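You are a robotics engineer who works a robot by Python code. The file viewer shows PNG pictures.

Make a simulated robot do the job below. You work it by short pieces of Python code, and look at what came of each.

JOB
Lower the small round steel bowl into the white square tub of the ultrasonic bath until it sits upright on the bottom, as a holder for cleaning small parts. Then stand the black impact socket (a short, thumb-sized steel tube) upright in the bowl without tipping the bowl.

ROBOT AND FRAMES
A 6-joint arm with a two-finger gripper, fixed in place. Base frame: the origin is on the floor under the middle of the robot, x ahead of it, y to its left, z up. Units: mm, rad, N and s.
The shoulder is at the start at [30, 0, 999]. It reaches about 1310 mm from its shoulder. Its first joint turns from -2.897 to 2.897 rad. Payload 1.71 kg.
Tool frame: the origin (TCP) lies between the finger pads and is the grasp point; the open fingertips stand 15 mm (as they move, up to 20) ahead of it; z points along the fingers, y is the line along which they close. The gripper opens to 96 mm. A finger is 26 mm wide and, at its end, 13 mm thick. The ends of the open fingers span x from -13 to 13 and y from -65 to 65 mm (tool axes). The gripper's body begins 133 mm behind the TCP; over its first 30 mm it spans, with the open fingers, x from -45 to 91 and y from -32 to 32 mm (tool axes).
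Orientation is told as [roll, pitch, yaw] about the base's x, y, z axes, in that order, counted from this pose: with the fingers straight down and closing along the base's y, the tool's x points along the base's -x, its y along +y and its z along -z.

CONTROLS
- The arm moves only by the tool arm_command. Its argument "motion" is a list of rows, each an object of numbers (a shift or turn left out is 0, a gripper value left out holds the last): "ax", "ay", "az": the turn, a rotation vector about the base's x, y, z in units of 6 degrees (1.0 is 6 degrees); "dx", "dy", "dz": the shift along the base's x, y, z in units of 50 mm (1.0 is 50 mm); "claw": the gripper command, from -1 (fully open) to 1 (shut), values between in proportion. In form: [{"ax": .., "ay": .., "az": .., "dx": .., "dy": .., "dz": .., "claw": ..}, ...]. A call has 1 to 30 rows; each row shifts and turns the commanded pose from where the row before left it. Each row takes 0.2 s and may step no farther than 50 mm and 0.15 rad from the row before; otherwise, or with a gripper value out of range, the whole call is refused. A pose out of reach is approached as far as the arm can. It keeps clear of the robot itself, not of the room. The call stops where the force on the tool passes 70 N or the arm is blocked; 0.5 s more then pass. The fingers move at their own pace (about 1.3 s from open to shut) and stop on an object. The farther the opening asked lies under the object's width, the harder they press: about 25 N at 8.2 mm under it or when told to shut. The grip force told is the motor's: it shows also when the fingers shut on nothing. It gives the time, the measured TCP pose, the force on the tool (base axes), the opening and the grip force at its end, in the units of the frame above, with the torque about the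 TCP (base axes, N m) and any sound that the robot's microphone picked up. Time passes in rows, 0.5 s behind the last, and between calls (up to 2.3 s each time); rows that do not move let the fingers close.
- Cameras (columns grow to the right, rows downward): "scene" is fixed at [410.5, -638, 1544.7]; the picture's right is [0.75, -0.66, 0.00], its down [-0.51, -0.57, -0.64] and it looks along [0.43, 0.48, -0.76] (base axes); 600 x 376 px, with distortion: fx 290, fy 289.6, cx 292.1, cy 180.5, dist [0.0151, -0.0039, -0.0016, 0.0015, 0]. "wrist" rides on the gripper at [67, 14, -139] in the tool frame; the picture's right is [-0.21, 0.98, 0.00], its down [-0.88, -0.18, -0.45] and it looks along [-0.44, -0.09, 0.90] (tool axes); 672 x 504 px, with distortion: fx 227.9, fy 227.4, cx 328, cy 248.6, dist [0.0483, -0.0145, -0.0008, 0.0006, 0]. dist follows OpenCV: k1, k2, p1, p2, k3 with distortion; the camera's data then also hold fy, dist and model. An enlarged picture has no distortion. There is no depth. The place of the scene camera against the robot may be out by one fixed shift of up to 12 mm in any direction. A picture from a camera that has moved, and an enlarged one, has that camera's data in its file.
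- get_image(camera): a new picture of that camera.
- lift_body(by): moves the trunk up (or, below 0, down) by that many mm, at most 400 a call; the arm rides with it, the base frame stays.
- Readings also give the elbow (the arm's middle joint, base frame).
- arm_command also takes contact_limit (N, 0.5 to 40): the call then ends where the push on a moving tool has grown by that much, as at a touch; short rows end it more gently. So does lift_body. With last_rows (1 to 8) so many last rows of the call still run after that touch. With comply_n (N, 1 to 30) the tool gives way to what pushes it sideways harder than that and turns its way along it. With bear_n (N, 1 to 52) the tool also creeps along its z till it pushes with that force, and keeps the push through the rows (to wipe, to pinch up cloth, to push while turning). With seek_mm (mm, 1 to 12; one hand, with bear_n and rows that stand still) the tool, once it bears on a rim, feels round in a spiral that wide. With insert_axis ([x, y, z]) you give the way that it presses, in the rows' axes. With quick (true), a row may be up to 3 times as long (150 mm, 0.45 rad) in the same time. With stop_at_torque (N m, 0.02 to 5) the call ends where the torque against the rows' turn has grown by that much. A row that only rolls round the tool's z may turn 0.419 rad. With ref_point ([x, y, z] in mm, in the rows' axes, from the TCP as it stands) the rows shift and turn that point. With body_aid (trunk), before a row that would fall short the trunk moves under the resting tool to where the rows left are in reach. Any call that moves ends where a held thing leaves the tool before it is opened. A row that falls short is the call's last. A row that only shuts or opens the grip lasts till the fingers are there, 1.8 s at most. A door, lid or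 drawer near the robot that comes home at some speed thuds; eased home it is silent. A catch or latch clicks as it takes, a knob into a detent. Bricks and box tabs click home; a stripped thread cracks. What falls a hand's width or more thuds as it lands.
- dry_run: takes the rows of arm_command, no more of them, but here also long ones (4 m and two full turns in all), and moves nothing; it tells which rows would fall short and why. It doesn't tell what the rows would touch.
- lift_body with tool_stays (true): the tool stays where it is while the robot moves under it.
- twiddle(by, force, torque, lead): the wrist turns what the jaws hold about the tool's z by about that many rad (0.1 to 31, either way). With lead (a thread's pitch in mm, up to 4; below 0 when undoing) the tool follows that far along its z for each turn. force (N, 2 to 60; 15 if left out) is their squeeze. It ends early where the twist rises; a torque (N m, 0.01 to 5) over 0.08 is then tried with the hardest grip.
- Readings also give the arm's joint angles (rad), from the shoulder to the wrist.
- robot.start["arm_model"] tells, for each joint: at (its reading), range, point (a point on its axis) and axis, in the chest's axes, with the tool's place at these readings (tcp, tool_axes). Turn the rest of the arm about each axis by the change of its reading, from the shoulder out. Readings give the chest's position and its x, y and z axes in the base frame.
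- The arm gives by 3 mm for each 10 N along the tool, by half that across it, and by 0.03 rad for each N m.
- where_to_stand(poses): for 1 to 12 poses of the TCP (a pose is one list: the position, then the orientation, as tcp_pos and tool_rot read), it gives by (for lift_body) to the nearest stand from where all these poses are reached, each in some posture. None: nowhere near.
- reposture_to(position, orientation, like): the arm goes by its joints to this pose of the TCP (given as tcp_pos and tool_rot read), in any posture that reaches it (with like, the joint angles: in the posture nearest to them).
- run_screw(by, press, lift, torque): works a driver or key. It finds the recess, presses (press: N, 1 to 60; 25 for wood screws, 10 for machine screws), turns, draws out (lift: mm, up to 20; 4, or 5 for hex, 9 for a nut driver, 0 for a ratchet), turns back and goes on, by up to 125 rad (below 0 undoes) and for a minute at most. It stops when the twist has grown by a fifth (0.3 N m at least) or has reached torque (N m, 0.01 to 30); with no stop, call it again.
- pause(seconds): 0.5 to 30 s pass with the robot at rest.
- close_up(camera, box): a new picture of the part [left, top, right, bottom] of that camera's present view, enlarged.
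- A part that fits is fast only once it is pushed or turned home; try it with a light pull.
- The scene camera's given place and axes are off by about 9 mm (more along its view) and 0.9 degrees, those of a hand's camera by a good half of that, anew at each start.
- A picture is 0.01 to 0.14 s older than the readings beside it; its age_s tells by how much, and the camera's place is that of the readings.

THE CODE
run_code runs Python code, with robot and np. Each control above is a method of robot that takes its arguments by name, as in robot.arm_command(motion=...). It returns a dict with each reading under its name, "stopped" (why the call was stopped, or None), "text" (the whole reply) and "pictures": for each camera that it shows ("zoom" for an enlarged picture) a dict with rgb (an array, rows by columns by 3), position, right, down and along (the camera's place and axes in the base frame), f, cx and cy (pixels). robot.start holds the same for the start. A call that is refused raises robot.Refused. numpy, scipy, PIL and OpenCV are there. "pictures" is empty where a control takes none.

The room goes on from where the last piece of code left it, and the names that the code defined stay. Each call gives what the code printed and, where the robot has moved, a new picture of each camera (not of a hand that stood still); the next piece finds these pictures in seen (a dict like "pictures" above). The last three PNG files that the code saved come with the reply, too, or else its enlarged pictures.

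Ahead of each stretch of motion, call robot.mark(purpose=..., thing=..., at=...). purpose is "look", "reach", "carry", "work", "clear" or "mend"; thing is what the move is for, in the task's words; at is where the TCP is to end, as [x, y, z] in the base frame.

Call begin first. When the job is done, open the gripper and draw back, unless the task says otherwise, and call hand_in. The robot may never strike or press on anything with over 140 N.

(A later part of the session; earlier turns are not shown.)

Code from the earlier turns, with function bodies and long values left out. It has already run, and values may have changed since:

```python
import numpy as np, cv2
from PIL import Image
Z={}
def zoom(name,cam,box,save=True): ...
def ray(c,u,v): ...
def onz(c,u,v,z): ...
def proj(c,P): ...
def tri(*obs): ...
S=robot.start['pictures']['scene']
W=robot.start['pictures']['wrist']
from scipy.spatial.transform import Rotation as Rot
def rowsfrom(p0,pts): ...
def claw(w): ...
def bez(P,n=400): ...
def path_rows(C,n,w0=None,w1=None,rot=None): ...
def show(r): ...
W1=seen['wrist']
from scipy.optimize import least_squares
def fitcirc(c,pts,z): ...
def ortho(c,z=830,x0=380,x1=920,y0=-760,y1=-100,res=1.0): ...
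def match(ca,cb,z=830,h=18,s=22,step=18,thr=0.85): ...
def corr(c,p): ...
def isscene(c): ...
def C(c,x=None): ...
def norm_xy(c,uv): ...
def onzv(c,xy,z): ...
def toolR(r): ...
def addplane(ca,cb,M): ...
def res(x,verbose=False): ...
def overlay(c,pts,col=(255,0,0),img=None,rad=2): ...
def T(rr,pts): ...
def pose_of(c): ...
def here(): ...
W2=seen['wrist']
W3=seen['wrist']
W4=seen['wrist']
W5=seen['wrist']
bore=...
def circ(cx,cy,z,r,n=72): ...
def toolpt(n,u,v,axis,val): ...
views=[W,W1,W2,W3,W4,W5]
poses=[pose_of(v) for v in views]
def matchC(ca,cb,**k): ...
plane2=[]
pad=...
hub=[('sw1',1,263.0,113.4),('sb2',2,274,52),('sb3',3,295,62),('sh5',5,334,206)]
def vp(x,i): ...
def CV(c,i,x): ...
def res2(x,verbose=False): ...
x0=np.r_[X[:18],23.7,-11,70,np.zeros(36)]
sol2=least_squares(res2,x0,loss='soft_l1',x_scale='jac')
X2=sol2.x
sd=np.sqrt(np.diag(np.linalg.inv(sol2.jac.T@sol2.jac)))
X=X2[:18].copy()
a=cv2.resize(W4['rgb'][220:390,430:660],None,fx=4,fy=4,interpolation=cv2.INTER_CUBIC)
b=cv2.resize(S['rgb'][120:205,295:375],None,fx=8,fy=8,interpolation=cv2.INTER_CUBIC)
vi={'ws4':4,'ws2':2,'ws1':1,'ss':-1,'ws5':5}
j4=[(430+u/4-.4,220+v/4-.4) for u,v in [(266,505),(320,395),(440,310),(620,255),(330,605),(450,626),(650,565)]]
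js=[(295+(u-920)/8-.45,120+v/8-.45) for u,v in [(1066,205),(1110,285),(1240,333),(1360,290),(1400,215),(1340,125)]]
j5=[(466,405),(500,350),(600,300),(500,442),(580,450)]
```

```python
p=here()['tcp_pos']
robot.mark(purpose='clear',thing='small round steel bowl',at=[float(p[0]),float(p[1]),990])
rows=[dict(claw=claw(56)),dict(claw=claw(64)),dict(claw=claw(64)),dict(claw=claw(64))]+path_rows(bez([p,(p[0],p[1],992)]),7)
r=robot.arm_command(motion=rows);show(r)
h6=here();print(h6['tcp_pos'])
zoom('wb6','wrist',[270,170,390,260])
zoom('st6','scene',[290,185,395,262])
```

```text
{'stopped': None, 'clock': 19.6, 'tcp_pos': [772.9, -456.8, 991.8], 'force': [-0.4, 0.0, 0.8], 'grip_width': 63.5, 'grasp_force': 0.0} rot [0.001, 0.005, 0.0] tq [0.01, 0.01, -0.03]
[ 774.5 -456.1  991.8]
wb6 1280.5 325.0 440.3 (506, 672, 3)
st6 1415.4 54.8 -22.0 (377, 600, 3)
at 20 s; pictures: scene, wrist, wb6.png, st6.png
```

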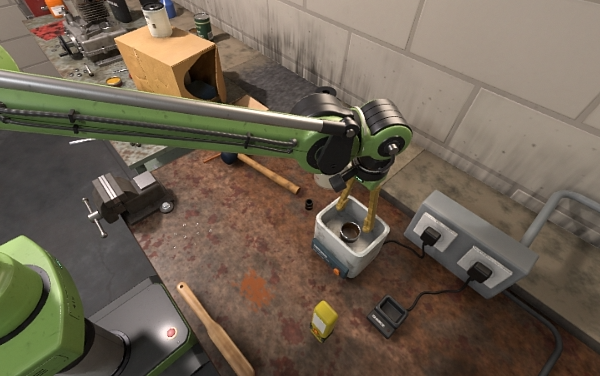

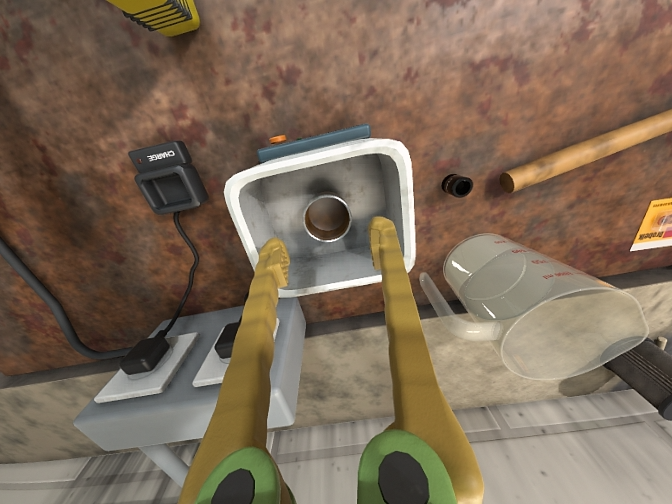

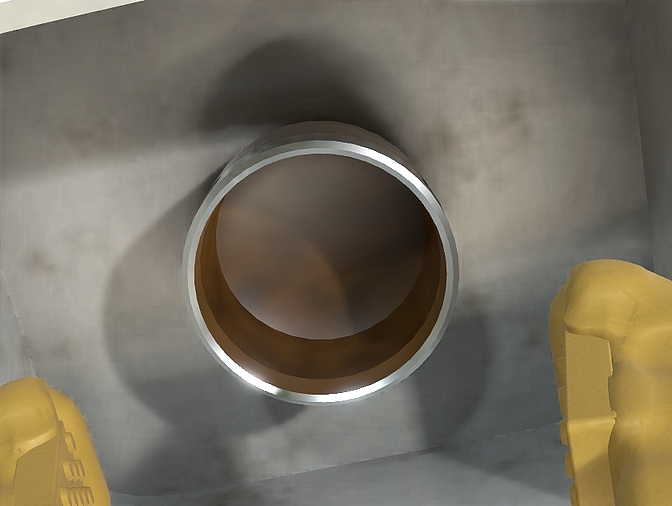

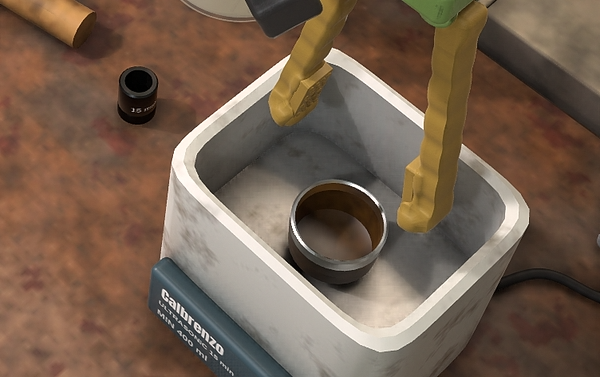

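```python
rim6=[(181,273),(322,140),(459,270),(320,406)]
for z in (913,915,917): print(z,fitcirc(C(Z['wb6']),rim6,z),fitcirc(C(Z['st6']),[(289,220),(338,179),(388,222),(337,265)],z))
p=h6['tcp_pos']
Cv=bez([p,(783,-330,1005),(790.3,-292,1020),(790.3,-296.4,970),(790.3,-296.4,886)])
print(Cv[Cv[:,1]<-330,2].min());assert Cv[Cv[:,1]<-330,2].min()>985
robot.mark(purpose='reach',thing='black impact socket',at=[790.3,-296.4,870.5])
r=robot.arm_command(motion=path_rows(Cv,13,w1=40));show(r)
h7=here();print(h7['tcp_pos'],h7['tool_rot']*1000)
zoom('ws7','wrist',[272,200,388,287])
zoom('ss7','scene',[280,175,345,222])
```

```text
913 (array([ 776.1, -456.9,   25.6]), 0.02) (array([ 775.5, -457.5,   25.6]), 0.0)
915 (array([ 775.4, -456.7,   25.4]), 0.02) (array([ 774.4, -458. ,   25.5]), 0.0)
917 (array([ 774.8, -456.6,   25.1]), 0.02) (array([ 773.3, -458.6,   25.4]), 0.0)
991.755237083
{'stopped': None, 'clock': 22.6, 'tcp_pos': [789.3, -296.6, 885.4], 'force': [-1.2, -0.2, 0.1], 'grip_width': 39.6, 'grasp_force': 0.0} rot [0.004, 0.0, 0.001] tq [0.0, 0.03, -0.01]
[ 789.3 -296.6  885.8] [ 1.7 -1.  -3. ]
ws7 1323.0 324.4 282.1 (506, 672, 3)
ss7 2320.7 137.2 43.8 (377, 600, 3)
at 23 s; pictures: scene, wrist, ws7.png, ss7.png
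```

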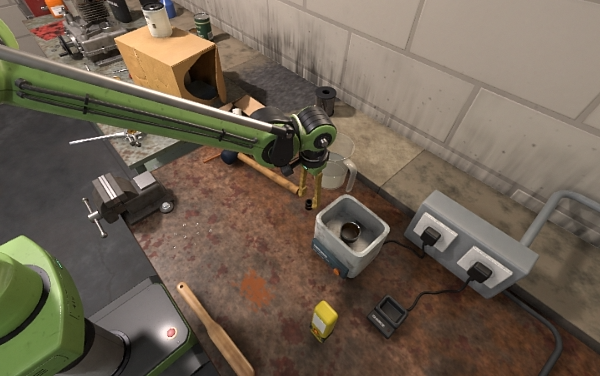

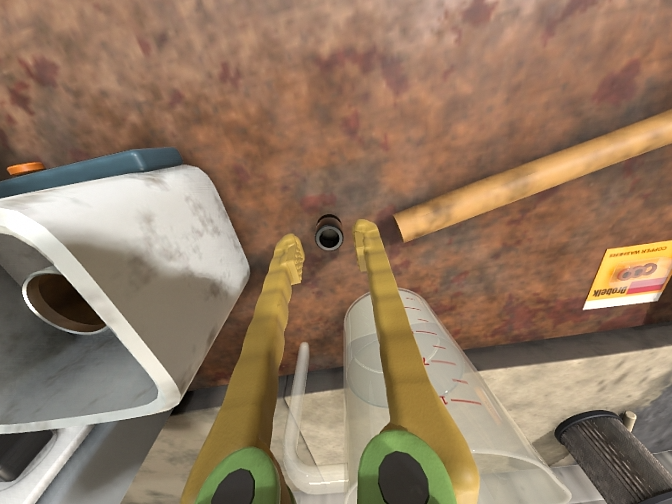

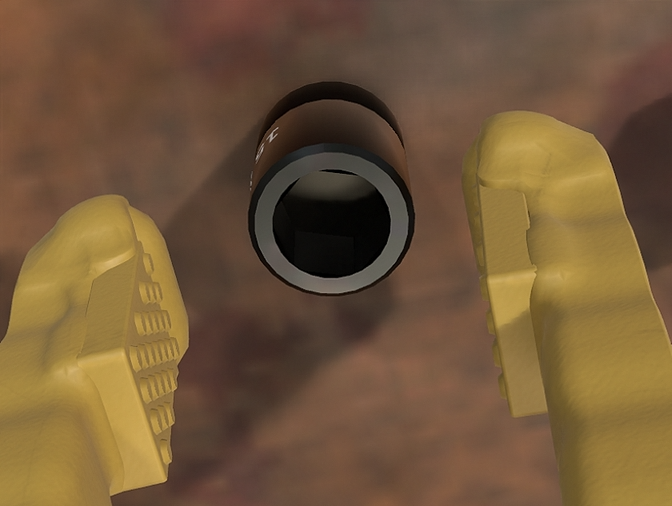

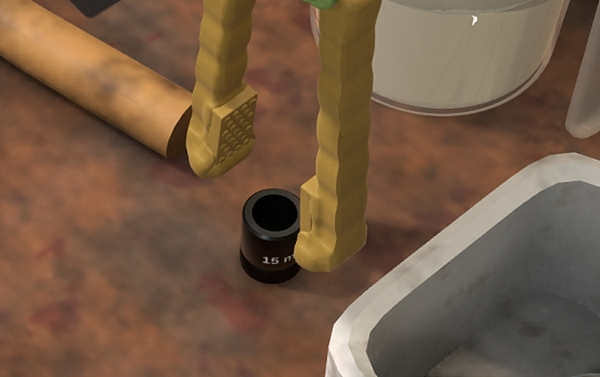

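```python
b7=[(272,224),(331,169),(391,222),(331,278)]
for z in (857,859,861): print(z,fitcirc(C(Z['ws7']),b7,z),fitcirc(C(Z['ss7']),[(252,212),(275,194),(298,212),(275,231)],z))
print('pad wrist',toolpt('ws7',124,348,0,9.05),toolpt('ws7',168,482,0,-9.05),toolpt('ws7',486,276,0,9.05),toolpt('ws7',512,416,0,-9.05),'front',toolpt('ws7',139,240,0,9.05))
print('pad scene',toolpt('ss7',222,120,0,9.05),toolpt('ss7',257,93,0,-9.05),toolpt('ss7',301,187,0,9.05),'front',toolpt('ss7',219,163,0,9.05),toolpt('ss7',253,138,0,-9.05))
for yy in (21,23,25): print('tip edge',yy,toolpt('ss7',236,166,1,yy),toolpt('ss7',222,174,1,yy))
Image.fromarray(cv2.resize(Z['ss7']['rgb'][60:300,160:400],None,fx=4,fy=4,interpolation=cv2.INTER_CUBIC)).save('a.png')
```

```text
857 (array([ 791.1, -295.4,    8.6]), 0.0) (array([ 790.7, -297.4,    8.5]), 0.06)
859 (array([ 790.2, -295.2,    8.5]), 0.0) (array([ 789.7, -298.4,    8.4]), 0.06)
861 (array([ 789.3, -295. ,    8.4]), 0.0) (array([ 788.6, -299.3,    8.4]), 0.06)
pad wrist [  9.  -20.1 -18.5] [ -9.  -20.  -18.6] [  9.   20.3 -18.1] [ -9.   20.3 -18.1] front [  9.  -22.3  11.3]
pad scene [ 9.  13.3 -4.5] [-9.  14.4 32.2] [  9.   17.8 -14.8] front [  9.   12.9 -10. ] [-9.  13.6 24.9]
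tip edge 21 [  77.3   21.  -130.4] [  77.7   21.  -131.1]
tip edge 23 [  96.7   23.  -164.3] [  94.9   23.  -161.1]
tip edge 25 [ 116.    25.  -198.1] [ 112.2   25.  -191.1]
at 23 s; pictures: a.png
```

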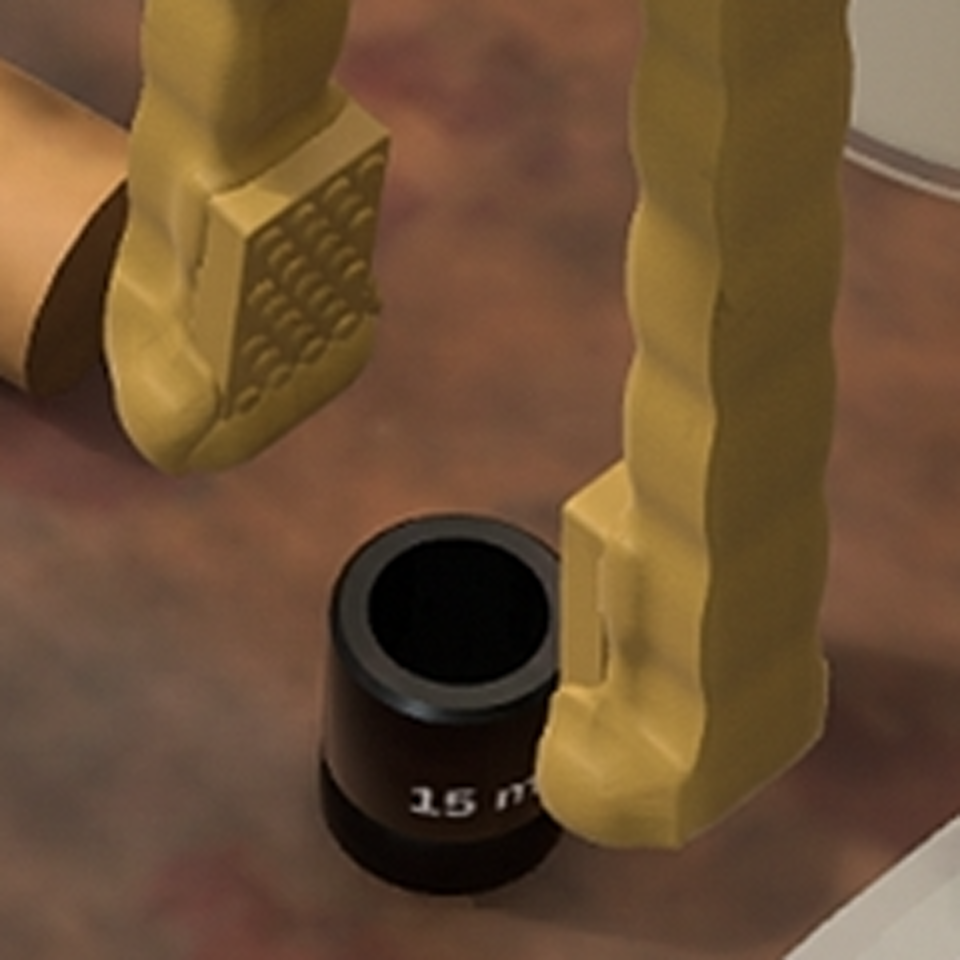

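```python
p=h7['tcp_pos']
rows=path_rows(bez([p,(790.2,-295.3,869.5)]),4)+[dict(claw=claw(w)) for w in (34,28,22,16,16,16)]
r=robot.arm_command(motion=rows);show(r)
h8=here();print(h8['tcp_pos'],h8['tool_rot']*1000)
zoom('ws8','wrist',[272,200,388,287])
zoom('ss8','scene',[285,185,335,220])
```

```text
{'stopped': None, 'clock': 25.4, 'tcp_pos': [789.7, -295.0, 869.8], 'force': [-0.3, -0.2, 0.4], 'grip_width': 23.8, 'grasp_force': 17.7} rot [0.002, 0.005, -0.001] tq [0.01, 0.02, 0.02]
[ 789.  -297.5  869.8] [ 0.2  4.8 -2.9]
ws8 1323.0 324.4 282.1 (506, 672, 3)
ss8 3112.5 108.0 -48.3 (377, 600, 3)
at 25 s; pictures: scene, wrist, ws8.png, ss8.png
```

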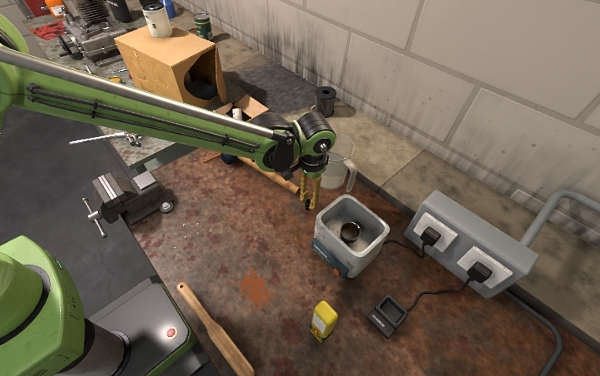

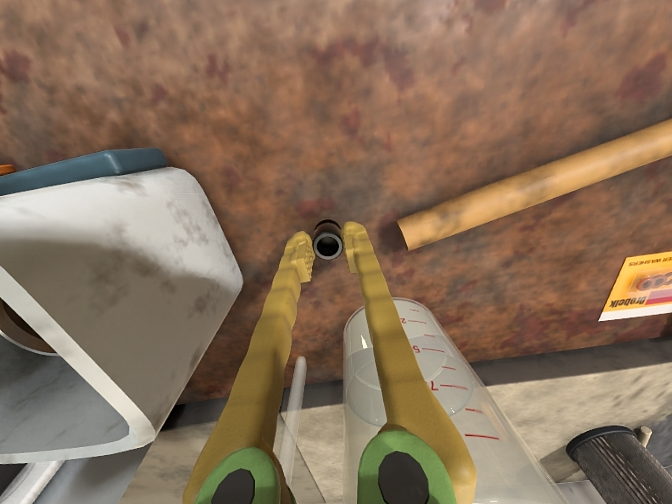

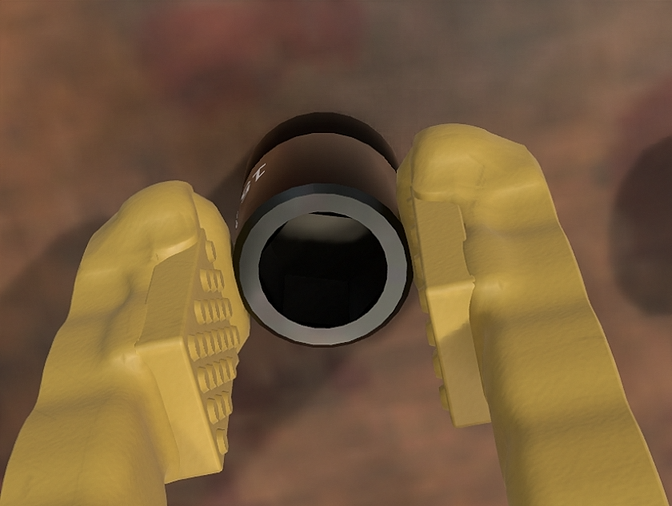

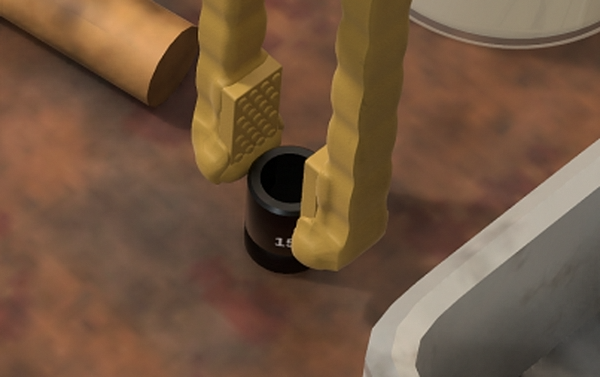

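```python
p=np.array([789.6,-296.0,869.8])
Cv=bez([p,(789.6,-294,1000),(789,-285,1080),(775,-460,1080),(774.8,-458,1020),(774.8,-456.6,964)])
m=(Cv[:,1]<-345)&(Cv[:,1]>-425);print(Cv[m,2].min(),Cv[:,2].max());assert Cv[m,2].min()>1012
robot.mark(purpose='carry',thing='black impact socket',at=[774.8,-456.6,933])
r=robot.arm_command(motion=path_rows(Cv,18));show(r)
h9=here();print(h9['tcp_pos'],h9['tool_rot']*1000)
zoom('ws9','wrist',[272,200,388,287])
zoom('ss9','scene',[318,200,388,250])
```

```text
1038.119157948221 1048.9412074034221
{'stopped': None, 'clock': 29.5, 'tcp_pos': [774.8, -455.8, 964.5], 'force': [-0.6, 1.0, -0.7], 'grip_width': 23.8, 'grasp_force': 17.6} rot [0.002, 0.005, -0.001] tq [-0.02, -0.02, 0.01]
[ 775.1 -456.8  964.8] [ 0.2  3.6 -3.3]
ws9 1323.0 324.4 282.1 (506, 672, 3)
ss9 2181.9 -157.1 -147.1 (377, 600, 3)
at 29 s; pictures: scene, wrist, ws9.png, ss9.png
```

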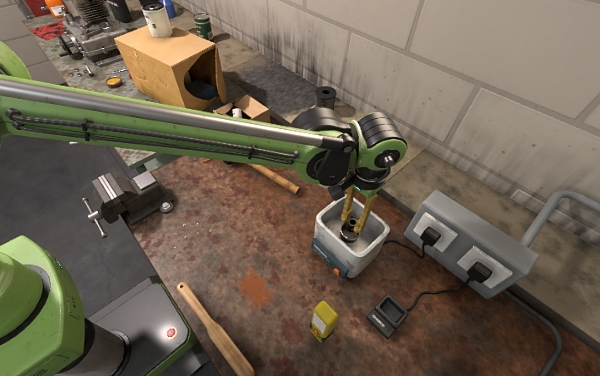

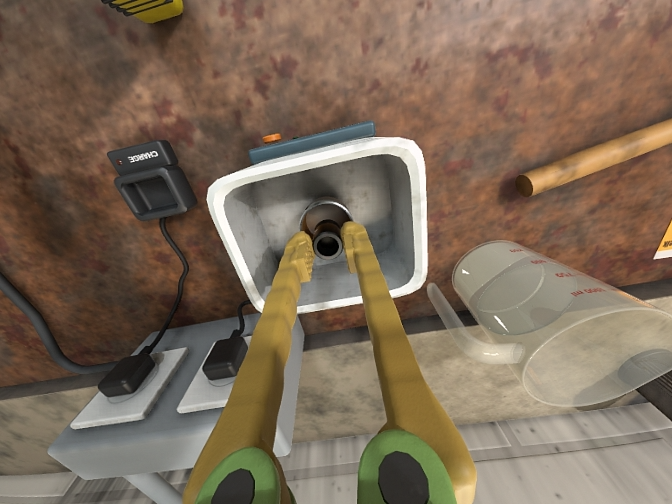

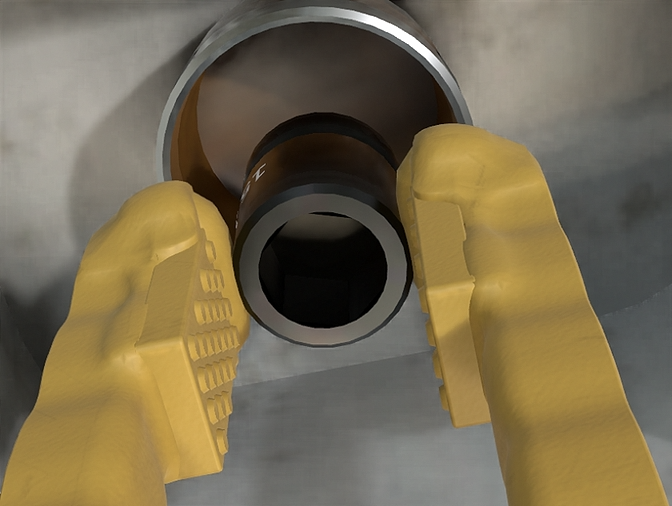

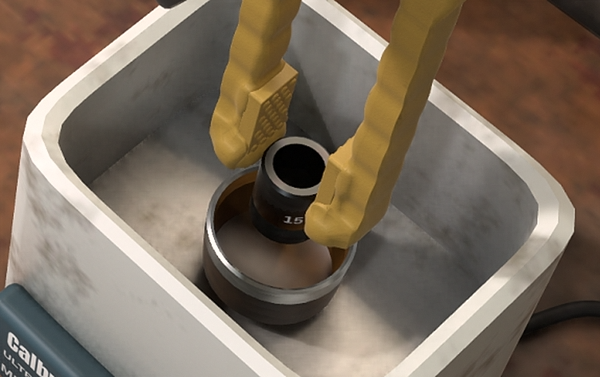

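```python
rim9=[(156,150),(172,92),(230,31),(315,7),(400,30),(455,82),(472,122)]
(bx,by,br),e=fitcirc(C(Z['ws9']),rim9,916.5);print(bx,by,br,e)
b9=[(258,270),(323,211),(387,268),(323,328)]
(sx,sy,sr),e=fitcirc(C(Z['ws9']),b9,h9['tcp_pos'][2]-10.8);print(sx,sy,sr,e)
d=np.array([bx-sx,by-sy]);print(d);assert np.linalg.norm(d)<4
p=h9['tcp_pos']
r=robot.arm_command(motion=path_rows(bez([p,(p[0]+d[0],p[1]+d[1],940)]),4));show(r)
r=robot.arm_command(motion=[dict(dz=-1.0/50)]*13,contact_limit=2.5);show(r)
h10=here();print(h10['tcp_pos'],h10['tool_rot']*1000)
zoom('ws10','wrist',[265,185,395,283])
zoom('ss10','scene',[322,210,380,250])
```

```text
774.6926897862884 -457.52431947960383 25.14012236544662 0.05
775.2170637086494 -456.60523439338 8.501071880676477 0.02
[-0.5 -0.9]
{'stopped': None, 'clock': 30.6, 'tcp_pos': [774.1, -457.2, 938.5], 'force': [-0.3, -0.4, -0.3], 'grip_width': 23.8, 'grasp_force': 17.6} rot [0.002, 0.005, -0.001] tq [0.01, 0.02, 0.01]
{'stopped': "stopped in row 5: the force on the tool changed by as much as was asked; the commanded pose now lies on the row's line, as far along as the tool got", 'clock': 32.1, 'tcp_pos': [774.6, -457.1, 936.7], 'force': [-0.5, 0.4, 1.1], 'grip_width': 23.8, 'grasp_force': 18.1} rot [0.002, 0.007, -0.001] tq [-0.02, 0.04, 0.0]
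[ 774.6 -457.8  938.1] [ 0.6  4.9 -3.4]
ws10 1176.3 325.9 327.7 (506, 672, 3)
ss10 2725.1 -252.5 -277.4 (377, 600, 3)
at 32 s; pictures: scene, wrist, ws10.png, ss10.png
```

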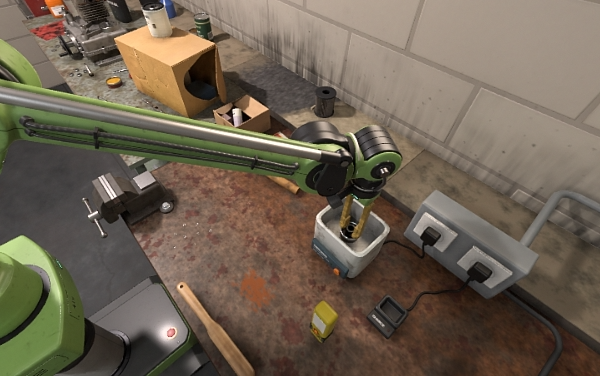

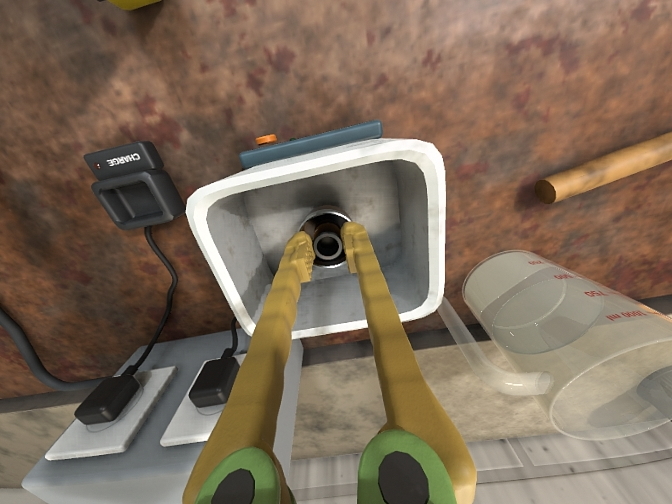

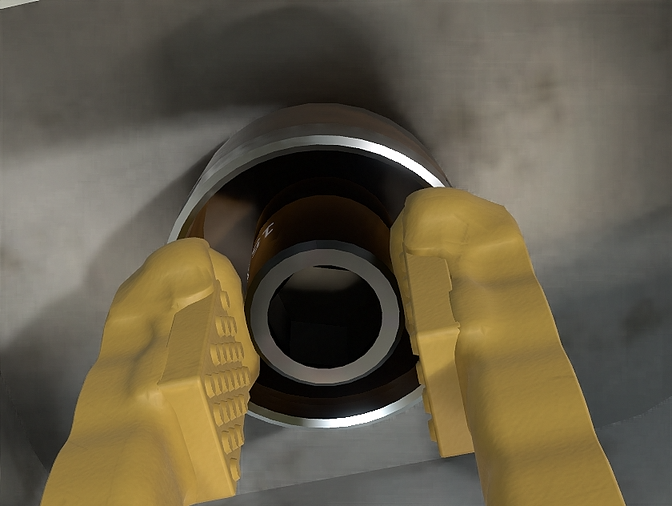

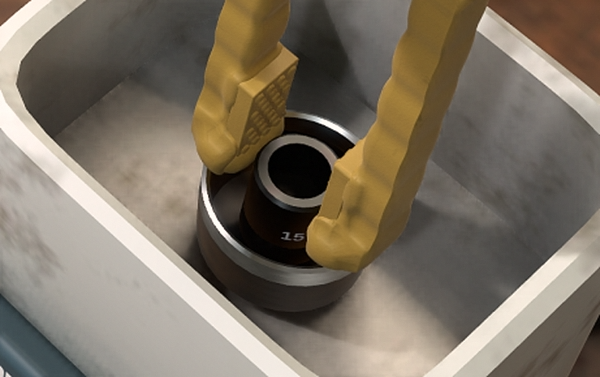

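```python
rim10=[(167,243),(200,192),(260,148),(323,135),(390,148),(444,185),(330,428),(260,418),(400,411)]
b10=[(267,317),(325,265),(382,315),(325,369)]
for z in (915,917,919): print('rim',z,fitcirc(C(Z['ws10']),rim10,z))
for z in (925,927,929): print('top',z,fitcirc(C(Z['ws10']),b10,z))
# socket top and bowl rim in the scene picture
for z in (915,917,919): print('rim s',z,fitcirc(C(Z['ss10']),[(199,188),(210,228),(250,263),(290,272),(295,111),(335,120)],z))
for z in (925,927,929): print('top s',z,fitcirc(C(Z['ss10']),[(267,170),(297,143),(327,171),(296,198)],z))
r=robot.pause(seconds=0.5);show(r)
c=Z['ws10']['rgb'];Image.fromarray((255*(c/255.)**0.5).astype(np.uint8)).save('a.png')
```

```text
rim 915 (array([ 775.9, -458. ,   25.3]), 0.36)
rim 917 (array([ 775. , -457.8,   25. ]), 0.36)
rim 919 (array([ 774.1, -457.6,   24.7]), 0.35)
top 925 (array([ 775.9, -457.8,    8.6]), 0.01)
top 927 (array([ 775. , -457.6,    8.5]), 0.01)
top 929 (array([ 774. , -457.4,    8.4]), 0.01)
rim s 915 (array([ 774.3, -457.7,   25.5]), 0.71)
rim s 917 (array([ 773.2, -458.2,   25.4]), 0.7)
rim s 919 (array([ 772.1, -458.8,   25.3]), 0.7)
top s 925 (array([ 774.2, -457.3,    8.2]), 0.25)
top s 927 (array([ 773. , -457.9,    8.2]), 0.25)
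top s 929 (array([ 771.9, -458.4,    8.1]), 0.25)
{'stopped': None, 'clock': 32.6, 'tcp_pos': [774.6, -457.2, 936.6], 'force': [-0.3, 0.6, 0.4], 'grip_width': 23.8, 'grasp_force': 17.3} rot [0.002, 0.005, -0.001] tq [0.01, 0.03, 0.02]
at 33 s; pictures: scene, wrist, a.png
```

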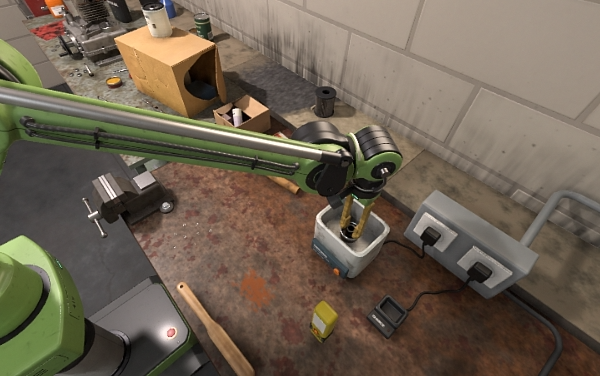

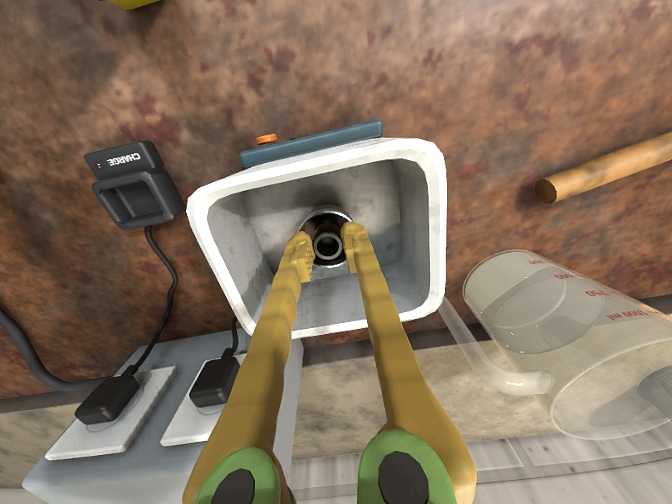

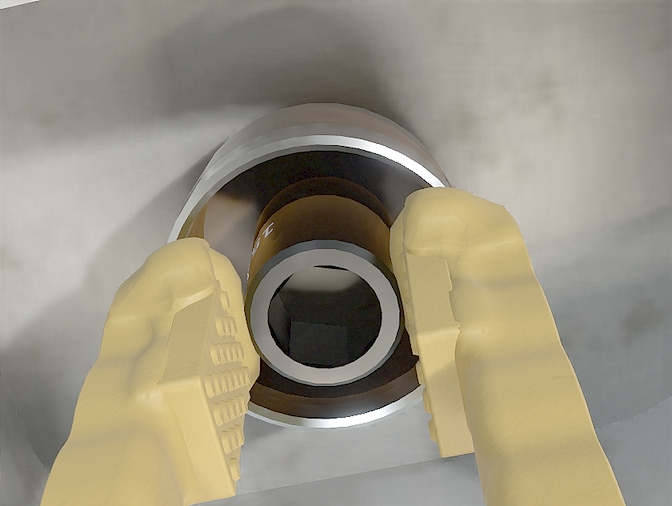

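```python
robot.mark(purpose='clear',thing='black impact socket',at=[774.6,-457.2,936.7])
r=robot.arm_command(motion=[dict(claw=claw(w)) for w in (20,23.2,26.6,26.6)]);show(r);print(r['text'][-200:])
h11=here();print(h11['tcp_pos'])
zoom('ws11','wrist',[265,185,395,283])
zoom('ss11','scene',[322,210,380,250])
```

```text
{'stopped': None, 'clock': 33.9, 'tcp_pos': [774.4, -457.6, 936.9], 'force': [-0.9, 1.0, 0.8], 'grip_width': 25.9, 'grasp_force': 0.4} rot [-0.004, 0.001, -0.002] tq [-0.01, -0.02, 0.0]
rn about the tool's z of: [3.491, -2.443]
trunk travel left (down, up): [-166.0, 224.0]
chest position: [16.7, -0.3, 999.0]
chest axes: [[0.9999, 0.0, -0.0158], [0.0, 1.0, 0.0], [0.0158, 0.0, 0.9999]]
[ 773.8 -458.2  936.5]
ws11 1176.3 325.9 327.7 (506, 672, 3)
ss11 2725.1 -252.5 -277.4 (377, 600, 3)
at 34 s; pictures: scene, wrist, ws11.png, ss11.png
```

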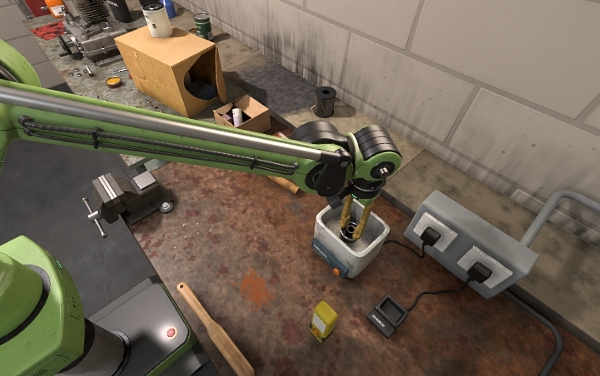

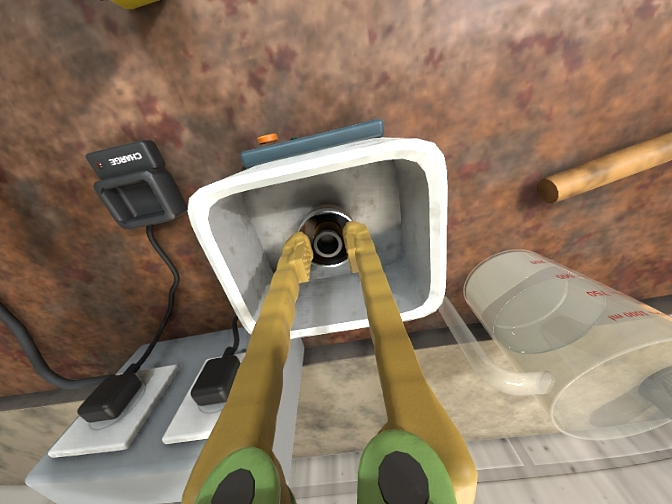

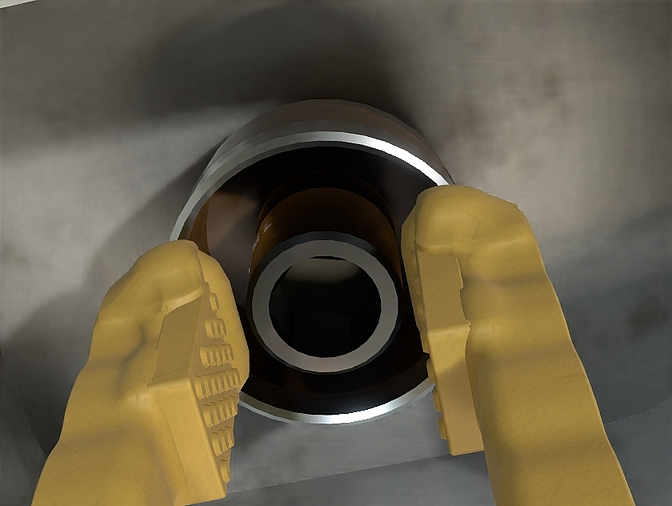

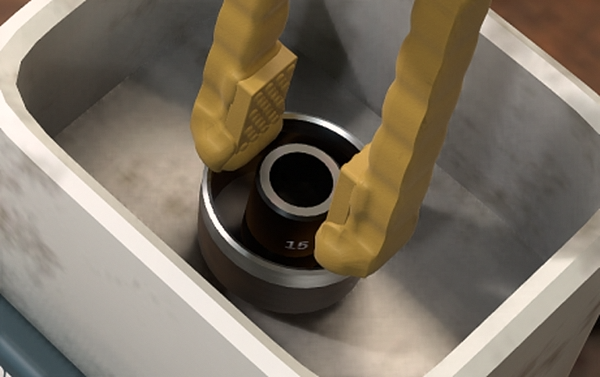

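```python
p=np.array(r['tcp_pos'])
end=(p[0]-15,p[1],1065.)
robot.mark(purpose='clear',thing='black impact socket',at=[float(a) for a in end])
rows=path_rows(bez([p,(p[0],p[1],1000),(p[0],p[1],1030),end]),10)
for row,w in zip(rows,(26.6,31,37,44,52,62,76,90,96,96)): row['claw']=claw(w)
r=robot.arm_command(motion=rows);show(r)
zoom('ws12','wrist',[290,170,366,227])
zoom('ss12','scene',[310,195,395,255])
S12=robot.get_image(camera='scene')['pictures']['scene']
Image.fromarray(cv2.resize(np.hstack([S['rgb'][110:376,200:480],S12['rgb'][110:376,200:480]]),None,fx=2.5,fy=2.5,interpolation=cv2.INTER_CUBIC)).save('cmp.png')
```

```text
{'stopped': None, 'clock': 36.4, 'tcp_pos': [760.3, -456.4, 1064.5], 'force': [-0.4, -0.3, -0.1], 'grip_width': 95.7, 'grasp_force': 0.0} rot [0.002, 0.005, -0.002] tq [0.04, -0.02, -0.03]
ws12 2020.3 335.9 695.1 (506, 672, 3)
ss12 1819.2 -78.0 -91.4 (377, 600, 3)
at 36 s; pictures: scene, wrist, ws12.png, ss12.png, cmp.png
```

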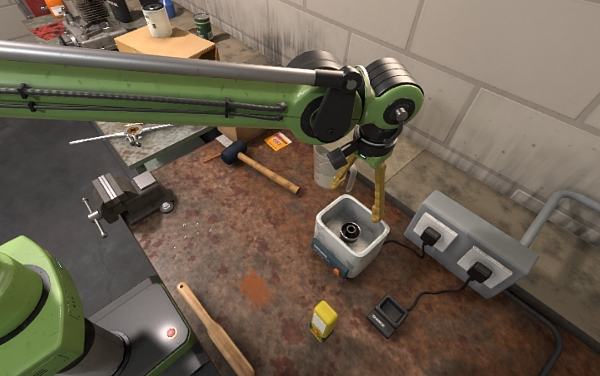

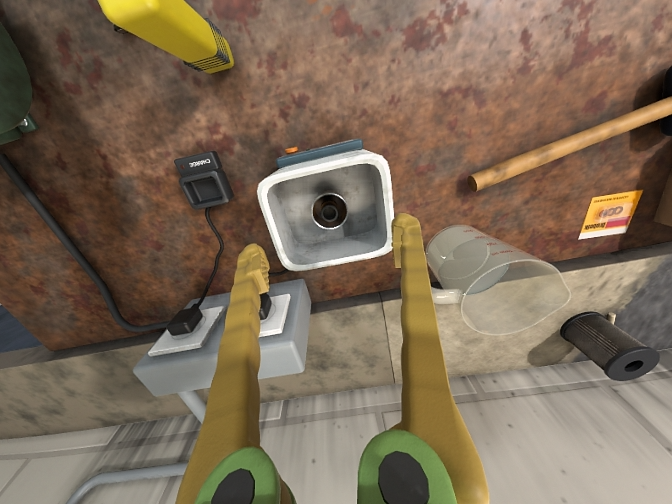

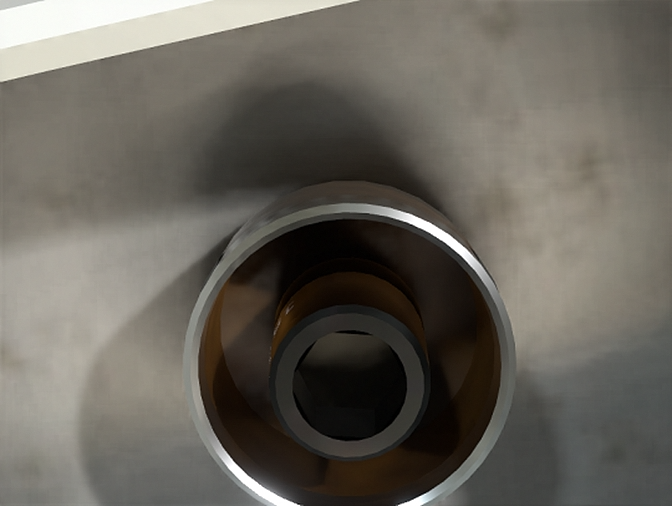

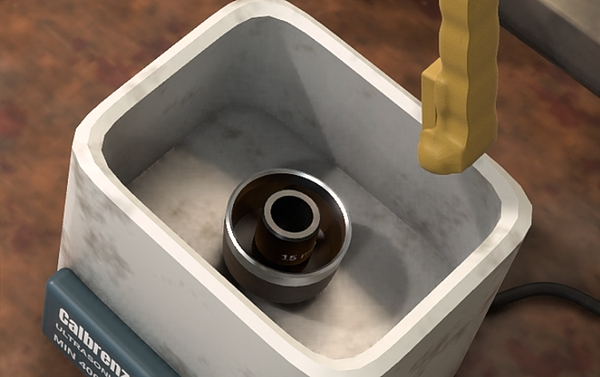

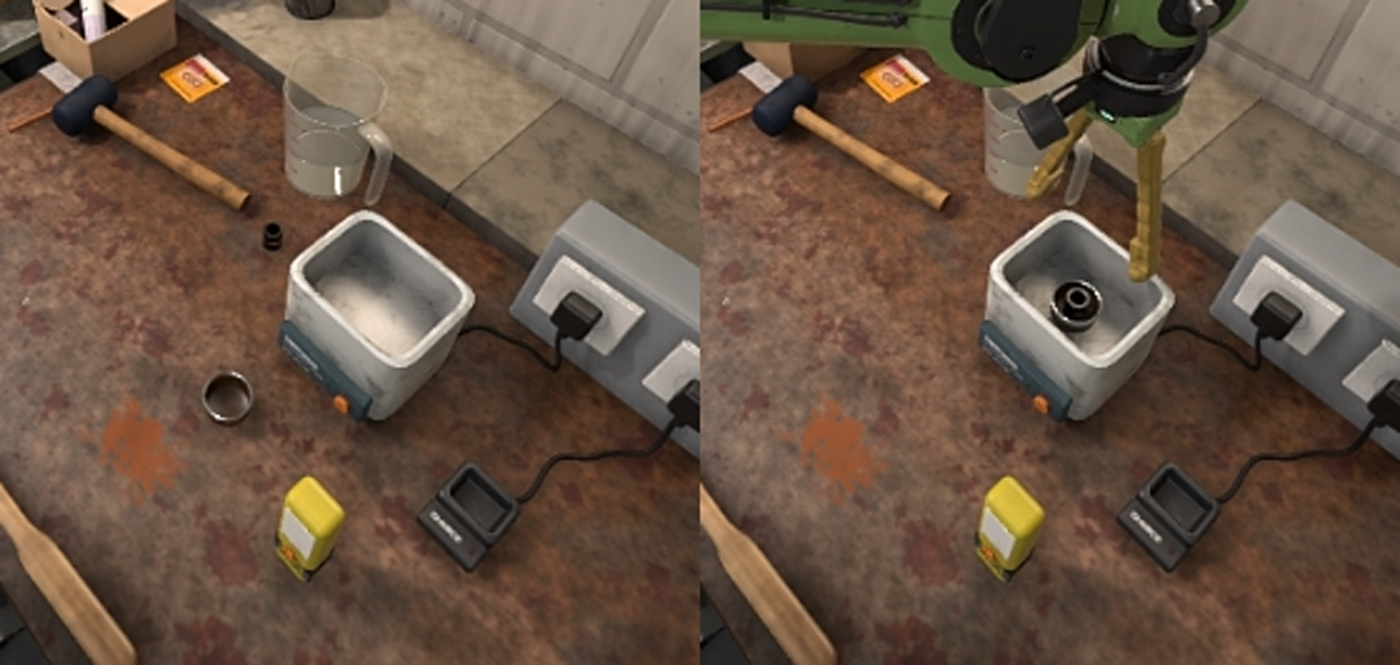

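Request:
hand_in()

```text
Handed in.
```

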